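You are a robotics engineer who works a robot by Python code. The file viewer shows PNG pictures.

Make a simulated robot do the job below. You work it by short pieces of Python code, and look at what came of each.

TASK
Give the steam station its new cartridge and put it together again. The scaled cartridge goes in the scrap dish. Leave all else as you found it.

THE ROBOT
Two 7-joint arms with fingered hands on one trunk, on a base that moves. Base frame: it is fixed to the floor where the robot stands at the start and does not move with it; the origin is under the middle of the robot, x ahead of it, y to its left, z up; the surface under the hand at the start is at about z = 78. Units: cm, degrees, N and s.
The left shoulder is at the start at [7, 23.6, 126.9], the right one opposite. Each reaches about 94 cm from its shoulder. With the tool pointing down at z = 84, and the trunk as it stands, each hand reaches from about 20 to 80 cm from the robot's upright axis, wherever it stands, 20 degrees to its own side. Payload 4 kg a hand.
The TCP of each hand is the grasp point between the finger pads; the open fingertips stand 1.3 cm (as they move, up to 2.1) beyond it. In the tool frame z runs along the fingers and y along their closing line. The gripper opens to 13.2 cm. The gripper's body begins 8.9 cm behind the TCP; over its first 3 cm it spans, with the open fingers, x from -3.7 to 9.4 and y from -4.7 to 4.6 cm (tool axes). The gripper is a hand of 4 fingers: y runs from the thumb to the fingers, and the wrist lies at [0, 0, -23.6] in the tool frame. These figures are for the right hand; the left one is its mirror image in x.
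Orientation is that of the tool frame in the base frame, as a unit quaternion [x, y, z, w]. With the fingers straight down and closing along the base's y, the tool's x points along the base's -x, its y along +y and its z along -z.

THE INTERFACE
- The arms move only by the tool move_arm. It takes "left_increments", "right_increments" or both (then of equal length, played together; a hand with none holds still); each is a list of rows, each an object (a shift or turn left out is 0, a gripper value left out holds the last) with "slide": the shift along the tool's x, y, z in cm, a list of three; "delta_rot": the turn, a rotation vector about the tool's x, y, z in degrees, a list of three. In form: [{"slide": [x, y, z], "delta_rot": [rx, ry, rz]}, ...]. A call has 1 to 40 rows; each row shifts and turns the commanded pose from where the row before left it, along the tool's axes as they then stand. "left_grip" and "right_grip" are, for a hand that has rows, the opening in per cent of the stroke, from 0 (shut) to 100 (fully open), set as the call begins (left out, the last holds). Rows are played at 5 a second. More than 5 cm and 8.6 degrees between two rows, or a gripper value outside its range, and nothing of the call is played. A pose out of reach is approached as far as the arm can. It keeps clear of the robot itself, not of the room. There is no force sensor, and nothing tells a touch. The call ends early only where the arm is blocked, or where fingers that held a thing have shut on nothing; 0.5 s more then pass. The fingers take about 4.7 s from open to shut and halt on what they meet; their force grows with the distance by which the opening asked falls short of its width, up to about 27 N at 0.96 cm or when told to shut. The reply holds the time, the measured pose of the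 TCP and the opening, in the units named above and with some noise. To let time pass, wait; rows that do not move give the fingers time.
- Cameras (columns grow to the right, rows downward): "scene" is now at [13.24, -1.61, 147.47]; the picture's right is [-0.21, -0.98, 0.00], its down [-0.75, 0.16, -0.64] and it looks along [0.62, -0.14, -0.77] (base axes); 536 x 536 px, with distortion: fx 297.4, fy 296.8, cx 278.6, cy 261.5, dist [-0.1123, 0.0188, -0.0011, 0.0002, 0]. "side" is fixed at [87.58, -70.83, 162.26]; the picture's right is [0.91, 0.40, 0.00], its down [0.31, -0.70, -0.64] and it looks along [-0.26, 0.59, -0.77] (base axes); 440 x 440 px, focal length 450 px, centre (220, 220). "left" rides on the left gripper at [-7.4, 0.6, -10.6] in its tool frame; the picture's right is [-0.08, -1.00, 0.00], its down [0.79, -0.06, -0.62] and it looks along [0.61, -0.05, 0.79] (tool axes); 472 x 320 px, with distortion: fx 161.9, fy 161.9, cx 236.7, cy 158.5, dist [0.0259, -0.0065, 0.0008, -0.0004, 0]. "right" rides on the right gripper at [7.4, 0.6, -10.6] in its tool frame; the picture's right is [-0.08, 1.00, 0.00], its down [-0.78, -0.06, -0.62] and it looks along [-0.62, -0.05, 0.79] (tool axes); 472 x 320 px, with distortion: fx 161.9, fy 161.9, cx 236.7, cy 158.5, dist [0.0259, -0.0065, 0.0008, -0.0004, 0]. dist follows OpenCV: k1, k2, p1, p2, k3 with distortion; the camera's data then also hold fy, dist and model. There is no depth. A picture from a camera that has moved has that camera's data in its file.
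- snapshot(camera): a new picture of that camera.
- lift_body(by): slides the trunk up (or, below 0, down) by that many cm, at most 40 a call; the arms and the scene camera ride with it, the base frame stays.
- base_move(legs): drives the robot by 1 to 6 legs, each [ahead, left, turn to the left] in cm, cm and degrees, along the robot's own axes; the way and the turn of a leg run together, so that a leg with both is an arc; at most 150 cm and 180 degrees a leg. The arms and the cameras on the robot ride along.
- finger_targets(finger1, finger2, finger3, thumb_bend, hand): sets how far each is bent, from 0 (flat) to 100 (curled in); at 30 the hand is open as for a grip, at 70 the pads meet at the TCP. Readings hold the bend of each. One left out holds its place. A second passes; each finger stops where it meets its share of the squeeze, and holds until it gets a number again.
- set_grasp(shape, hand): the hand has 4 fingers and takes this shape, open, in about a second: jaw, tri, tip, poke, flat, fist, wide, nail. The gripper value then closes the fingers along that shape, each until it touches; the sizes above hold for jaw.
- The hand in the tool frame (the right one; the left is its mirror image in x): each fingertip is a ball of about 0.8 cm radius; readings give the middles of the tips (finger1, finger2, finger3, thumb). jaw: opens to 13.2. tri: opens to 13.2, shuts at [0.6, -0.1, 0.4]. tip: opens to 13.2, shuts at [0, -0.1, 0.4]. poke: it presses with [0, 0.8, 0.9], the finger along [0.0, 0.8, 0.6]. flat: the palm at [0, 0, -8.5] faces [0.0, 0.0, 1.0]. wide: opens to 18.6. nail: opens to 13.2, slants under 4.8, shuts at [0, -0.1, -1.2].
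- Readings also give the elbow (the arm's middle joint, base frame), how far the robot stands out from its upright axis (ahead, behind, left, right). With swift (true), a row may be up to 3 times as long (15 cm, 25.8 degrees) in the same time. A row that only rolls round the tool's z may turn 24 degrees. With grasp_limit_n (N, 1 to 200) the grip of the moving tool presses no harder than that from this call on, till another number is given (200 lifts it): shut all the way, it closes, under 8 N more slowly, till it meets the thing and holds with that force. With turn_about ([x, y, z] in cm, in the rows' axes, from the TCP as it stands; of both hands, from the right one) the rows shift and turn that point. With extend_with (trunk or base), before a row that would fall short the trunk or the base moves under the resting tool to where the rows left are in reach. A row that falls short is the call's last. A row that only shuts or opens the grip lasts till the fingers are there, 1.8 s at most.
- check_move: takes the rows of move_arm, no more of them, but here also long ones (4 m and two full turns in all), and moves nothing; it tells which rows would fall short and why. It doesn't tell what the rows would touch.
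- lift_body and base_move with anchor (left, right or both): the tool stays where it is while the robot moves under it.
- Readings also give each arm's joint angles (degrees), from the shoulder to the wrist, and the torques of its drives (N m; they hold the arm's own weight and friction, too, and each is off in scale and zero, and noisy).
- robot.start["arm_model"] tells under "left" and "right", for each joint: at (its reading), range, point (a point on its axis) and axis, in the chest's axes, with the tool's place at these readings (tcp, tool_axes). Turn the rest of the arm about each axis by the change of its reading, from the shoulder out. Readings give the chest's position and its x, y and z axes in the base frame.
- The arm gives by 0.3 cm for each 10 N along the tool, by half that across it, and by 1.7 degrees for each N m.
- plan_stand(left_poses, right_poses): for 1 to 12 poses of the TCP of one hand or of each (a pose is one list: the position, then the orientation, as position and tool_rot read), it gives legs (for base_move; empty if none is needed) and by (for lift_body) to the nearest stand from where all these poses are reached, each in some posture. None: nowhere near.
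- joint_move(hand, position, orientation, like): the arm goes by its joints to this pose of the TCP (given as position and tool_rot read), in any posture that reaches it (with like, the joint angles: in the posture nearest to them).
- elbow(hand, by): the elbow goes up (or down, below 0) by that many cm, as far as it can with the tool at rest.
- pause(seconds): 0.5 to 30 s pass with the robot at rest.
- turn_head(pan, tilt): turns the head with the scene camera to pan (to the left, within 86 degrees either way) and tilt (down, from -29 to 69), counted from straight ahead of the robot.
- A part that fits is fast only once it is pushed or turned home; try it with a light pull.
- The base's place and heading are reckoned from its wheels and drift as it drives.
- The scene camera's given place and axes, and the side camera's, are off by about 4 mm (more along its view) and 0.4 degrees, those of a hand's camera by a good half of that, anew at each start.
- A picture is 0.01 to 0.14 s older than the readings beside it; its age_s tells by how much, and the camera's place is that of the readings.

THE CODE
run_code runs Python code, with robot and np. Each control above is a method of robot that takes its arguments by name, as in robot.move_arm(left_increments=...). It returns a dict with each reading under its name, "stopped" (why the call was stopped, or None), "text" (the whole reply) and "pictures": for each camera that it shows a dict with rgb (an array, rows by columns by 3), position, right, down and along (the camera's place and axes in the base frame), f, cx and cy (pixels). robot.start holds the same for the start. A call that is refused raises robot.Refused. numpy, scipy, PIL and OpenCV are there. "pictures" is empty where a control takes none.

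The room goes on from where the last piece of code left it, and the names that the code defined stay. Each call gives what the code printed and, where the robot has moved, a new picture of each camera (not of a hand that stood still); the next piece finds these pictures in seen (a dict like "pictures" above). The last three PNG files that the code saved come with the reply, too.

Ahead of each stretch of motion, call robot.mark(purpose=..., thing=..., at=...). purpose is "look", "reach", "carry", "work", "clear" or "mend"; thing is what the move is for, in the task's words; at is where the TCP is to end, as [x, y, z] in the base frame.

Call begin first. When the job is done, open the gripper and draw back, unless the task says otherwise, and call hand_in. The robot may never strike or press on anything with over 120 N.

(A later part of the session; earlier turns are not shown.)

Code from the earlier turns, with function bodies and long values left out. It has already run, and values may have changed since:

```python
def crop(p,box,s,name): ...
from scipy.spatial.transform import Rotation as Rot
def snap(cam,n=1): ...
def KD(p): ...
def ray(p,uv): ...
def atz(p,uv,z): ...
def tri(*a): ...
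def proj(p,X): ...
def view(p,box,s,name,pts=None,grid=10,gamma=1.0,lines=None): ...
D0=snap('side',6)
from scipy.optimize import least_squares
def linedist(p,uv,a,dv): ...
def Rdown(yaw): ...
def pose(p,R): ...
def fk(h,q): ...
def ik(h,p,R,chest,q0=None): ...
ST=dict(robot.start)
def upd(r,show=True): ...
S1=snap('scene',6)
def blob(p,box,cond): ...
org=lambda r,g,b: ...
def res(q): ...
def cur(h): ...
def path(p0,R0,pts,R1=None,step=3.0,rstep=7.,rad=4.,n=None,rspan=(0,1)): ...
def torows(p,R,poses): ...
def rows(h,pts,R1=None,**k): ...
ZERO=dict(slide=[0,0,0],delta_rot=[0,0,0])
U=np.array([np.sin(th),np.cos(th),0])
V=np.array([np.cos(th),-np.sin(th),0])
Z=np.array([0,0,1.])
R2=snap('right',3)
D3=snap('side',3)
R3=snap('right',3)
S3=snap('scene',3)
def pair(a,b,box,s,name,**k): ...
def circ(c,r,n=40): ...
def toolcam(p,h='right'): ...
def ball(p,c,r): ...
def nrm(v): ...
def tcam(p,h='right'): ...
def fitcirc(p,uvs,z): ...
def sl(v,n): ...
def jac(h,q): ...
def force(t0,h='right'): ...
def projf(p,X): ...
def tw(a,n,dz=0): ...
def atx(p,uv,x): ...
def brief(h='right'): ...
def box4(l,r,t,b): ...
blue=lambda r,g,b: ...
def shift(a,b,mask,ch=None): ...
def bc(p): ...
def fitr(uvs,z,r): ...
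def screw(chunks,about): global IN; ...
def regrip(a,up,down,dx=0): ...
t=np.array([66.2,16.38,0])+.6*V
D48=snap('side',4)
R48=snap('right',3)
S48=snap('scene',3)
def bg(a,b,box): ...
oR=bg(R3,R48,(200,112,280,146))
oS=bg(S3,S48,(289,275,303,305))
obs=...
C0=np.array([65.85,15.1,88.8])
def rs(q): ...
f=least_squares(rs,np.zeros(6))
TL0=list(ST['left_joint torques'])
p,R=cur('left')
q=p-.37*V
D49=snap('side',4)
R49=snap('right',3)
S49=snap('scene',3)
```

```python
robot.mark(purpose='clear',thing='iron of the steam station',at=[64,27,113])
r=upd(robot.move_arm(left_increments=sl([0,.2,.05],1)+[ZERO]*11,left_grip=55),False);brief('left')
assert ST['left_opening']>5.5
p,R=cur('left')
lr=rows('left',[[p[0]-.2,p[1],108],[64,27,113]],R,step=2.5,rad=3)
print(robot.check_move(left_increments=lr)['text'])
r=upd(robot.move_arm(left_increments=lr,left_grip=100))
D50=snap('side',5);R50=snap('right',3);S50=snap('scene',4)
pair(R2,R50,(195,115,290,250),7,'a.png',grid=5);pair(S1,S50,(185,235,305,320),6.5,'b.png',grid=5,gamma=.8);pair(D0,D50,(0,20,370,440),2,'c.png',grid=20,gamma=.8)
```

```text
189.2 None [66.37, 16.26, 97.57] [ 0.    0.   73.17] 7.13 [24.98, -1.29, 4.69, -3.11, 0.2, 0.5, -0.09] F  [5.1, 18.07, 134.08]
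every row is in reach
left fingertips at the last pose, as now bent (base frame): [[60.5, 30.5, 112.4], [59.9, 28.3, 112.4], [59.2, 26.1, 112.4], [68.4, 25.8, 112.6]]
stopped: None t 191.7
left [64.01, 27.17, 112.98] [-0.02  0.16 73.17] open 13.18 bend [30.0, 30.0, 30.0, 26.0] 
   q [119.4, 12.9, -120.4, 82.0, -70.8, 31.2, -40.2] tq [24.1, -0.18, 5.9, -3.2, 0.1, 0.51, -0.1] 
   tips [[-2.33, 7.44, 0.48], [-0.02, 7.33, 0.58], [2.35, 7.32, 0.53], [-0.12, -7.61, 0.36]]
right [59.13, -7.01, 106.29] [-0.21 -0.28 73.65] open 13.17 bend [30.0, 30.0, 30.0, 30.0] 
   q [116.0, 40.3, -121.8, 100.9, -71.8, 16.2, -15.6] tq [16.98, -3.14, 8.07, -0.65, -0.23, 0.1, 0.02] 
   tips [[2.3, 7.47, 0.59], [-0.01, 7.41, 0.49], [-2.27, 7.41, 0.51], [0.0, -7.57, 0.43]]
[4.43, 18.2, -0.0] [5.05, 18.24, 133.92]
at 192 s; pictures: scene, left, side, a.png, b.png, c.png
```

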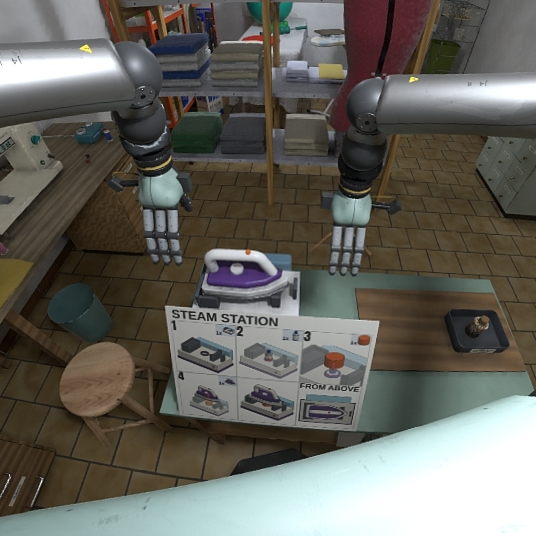

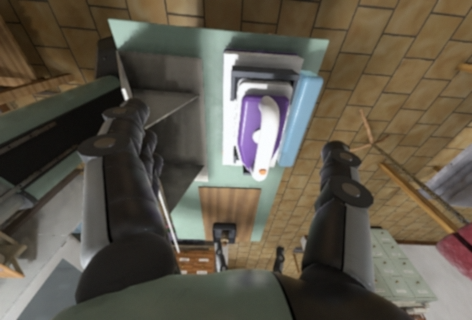

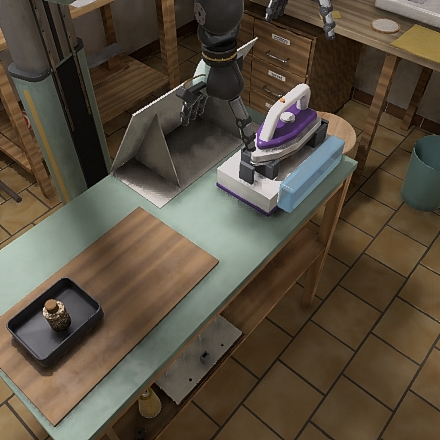

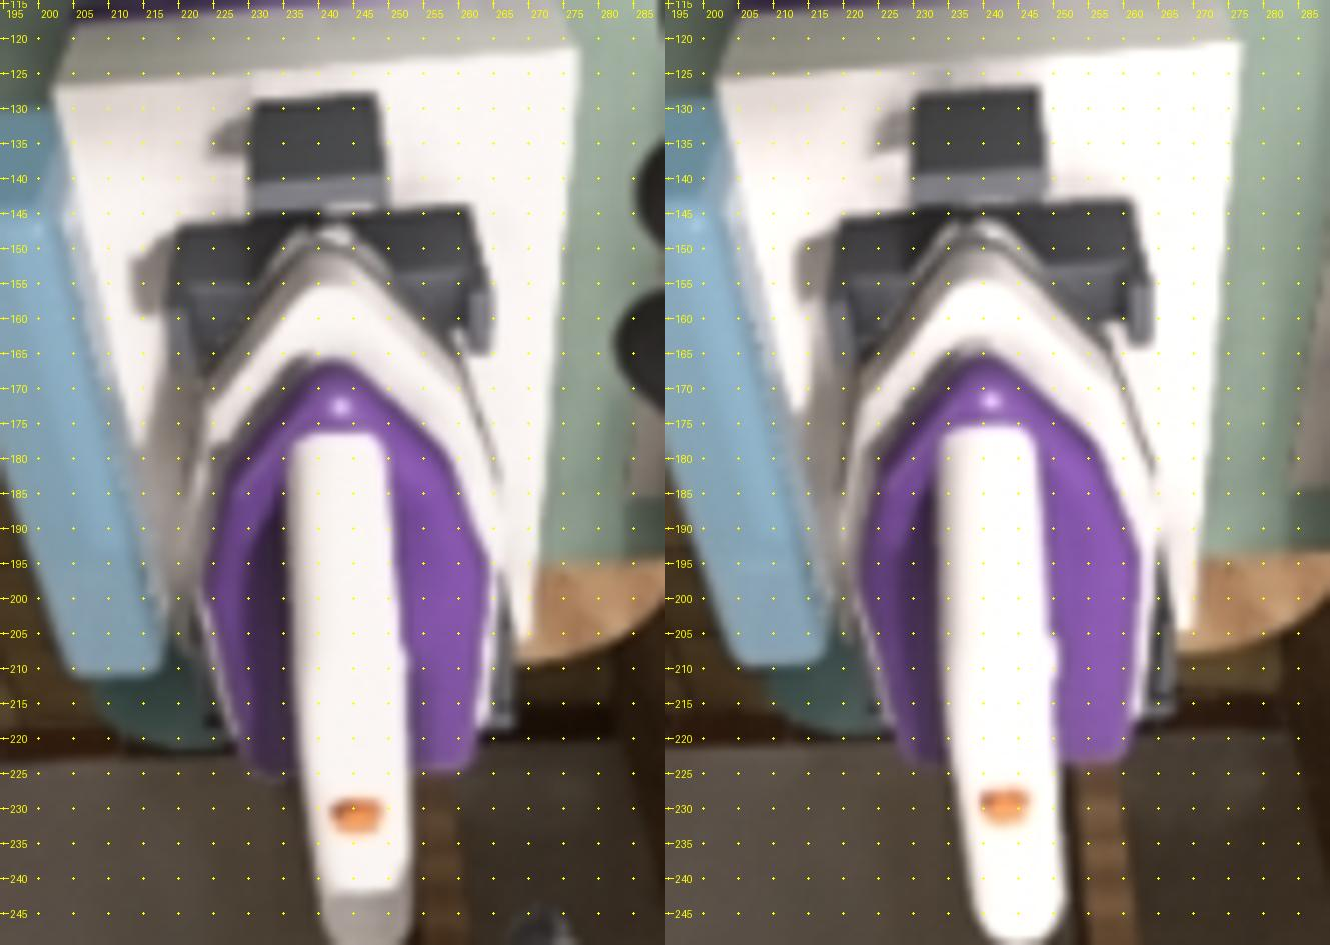

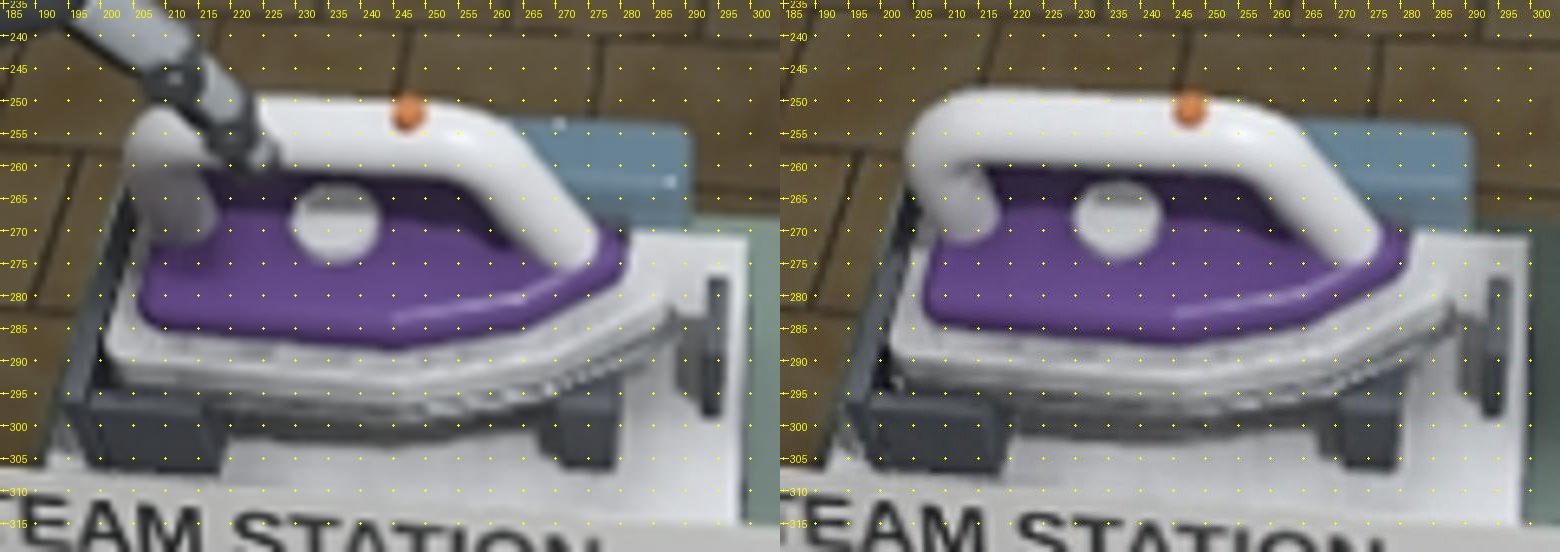

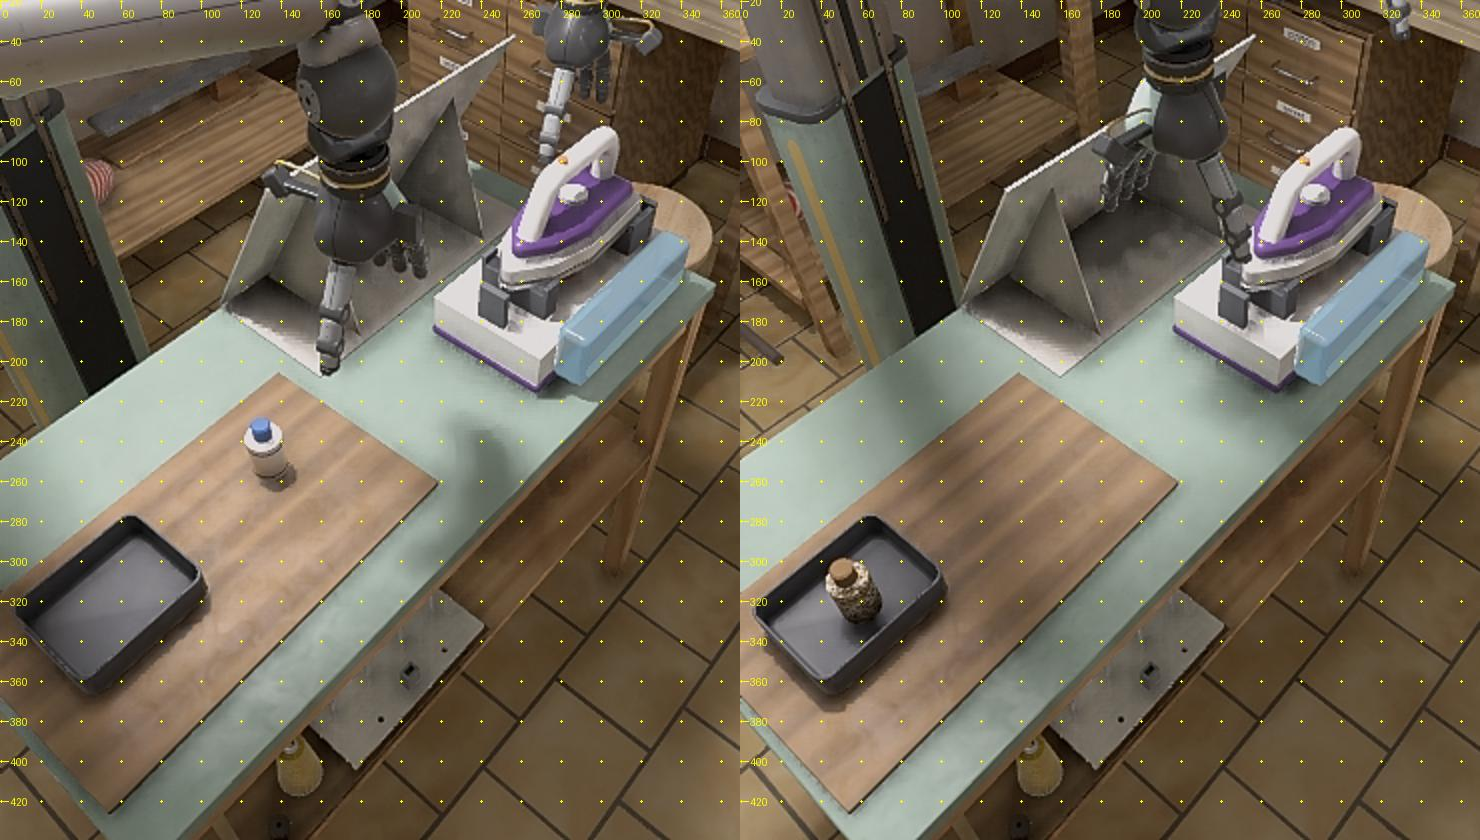

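Request:
hand_in()

```text
Handed in.
```

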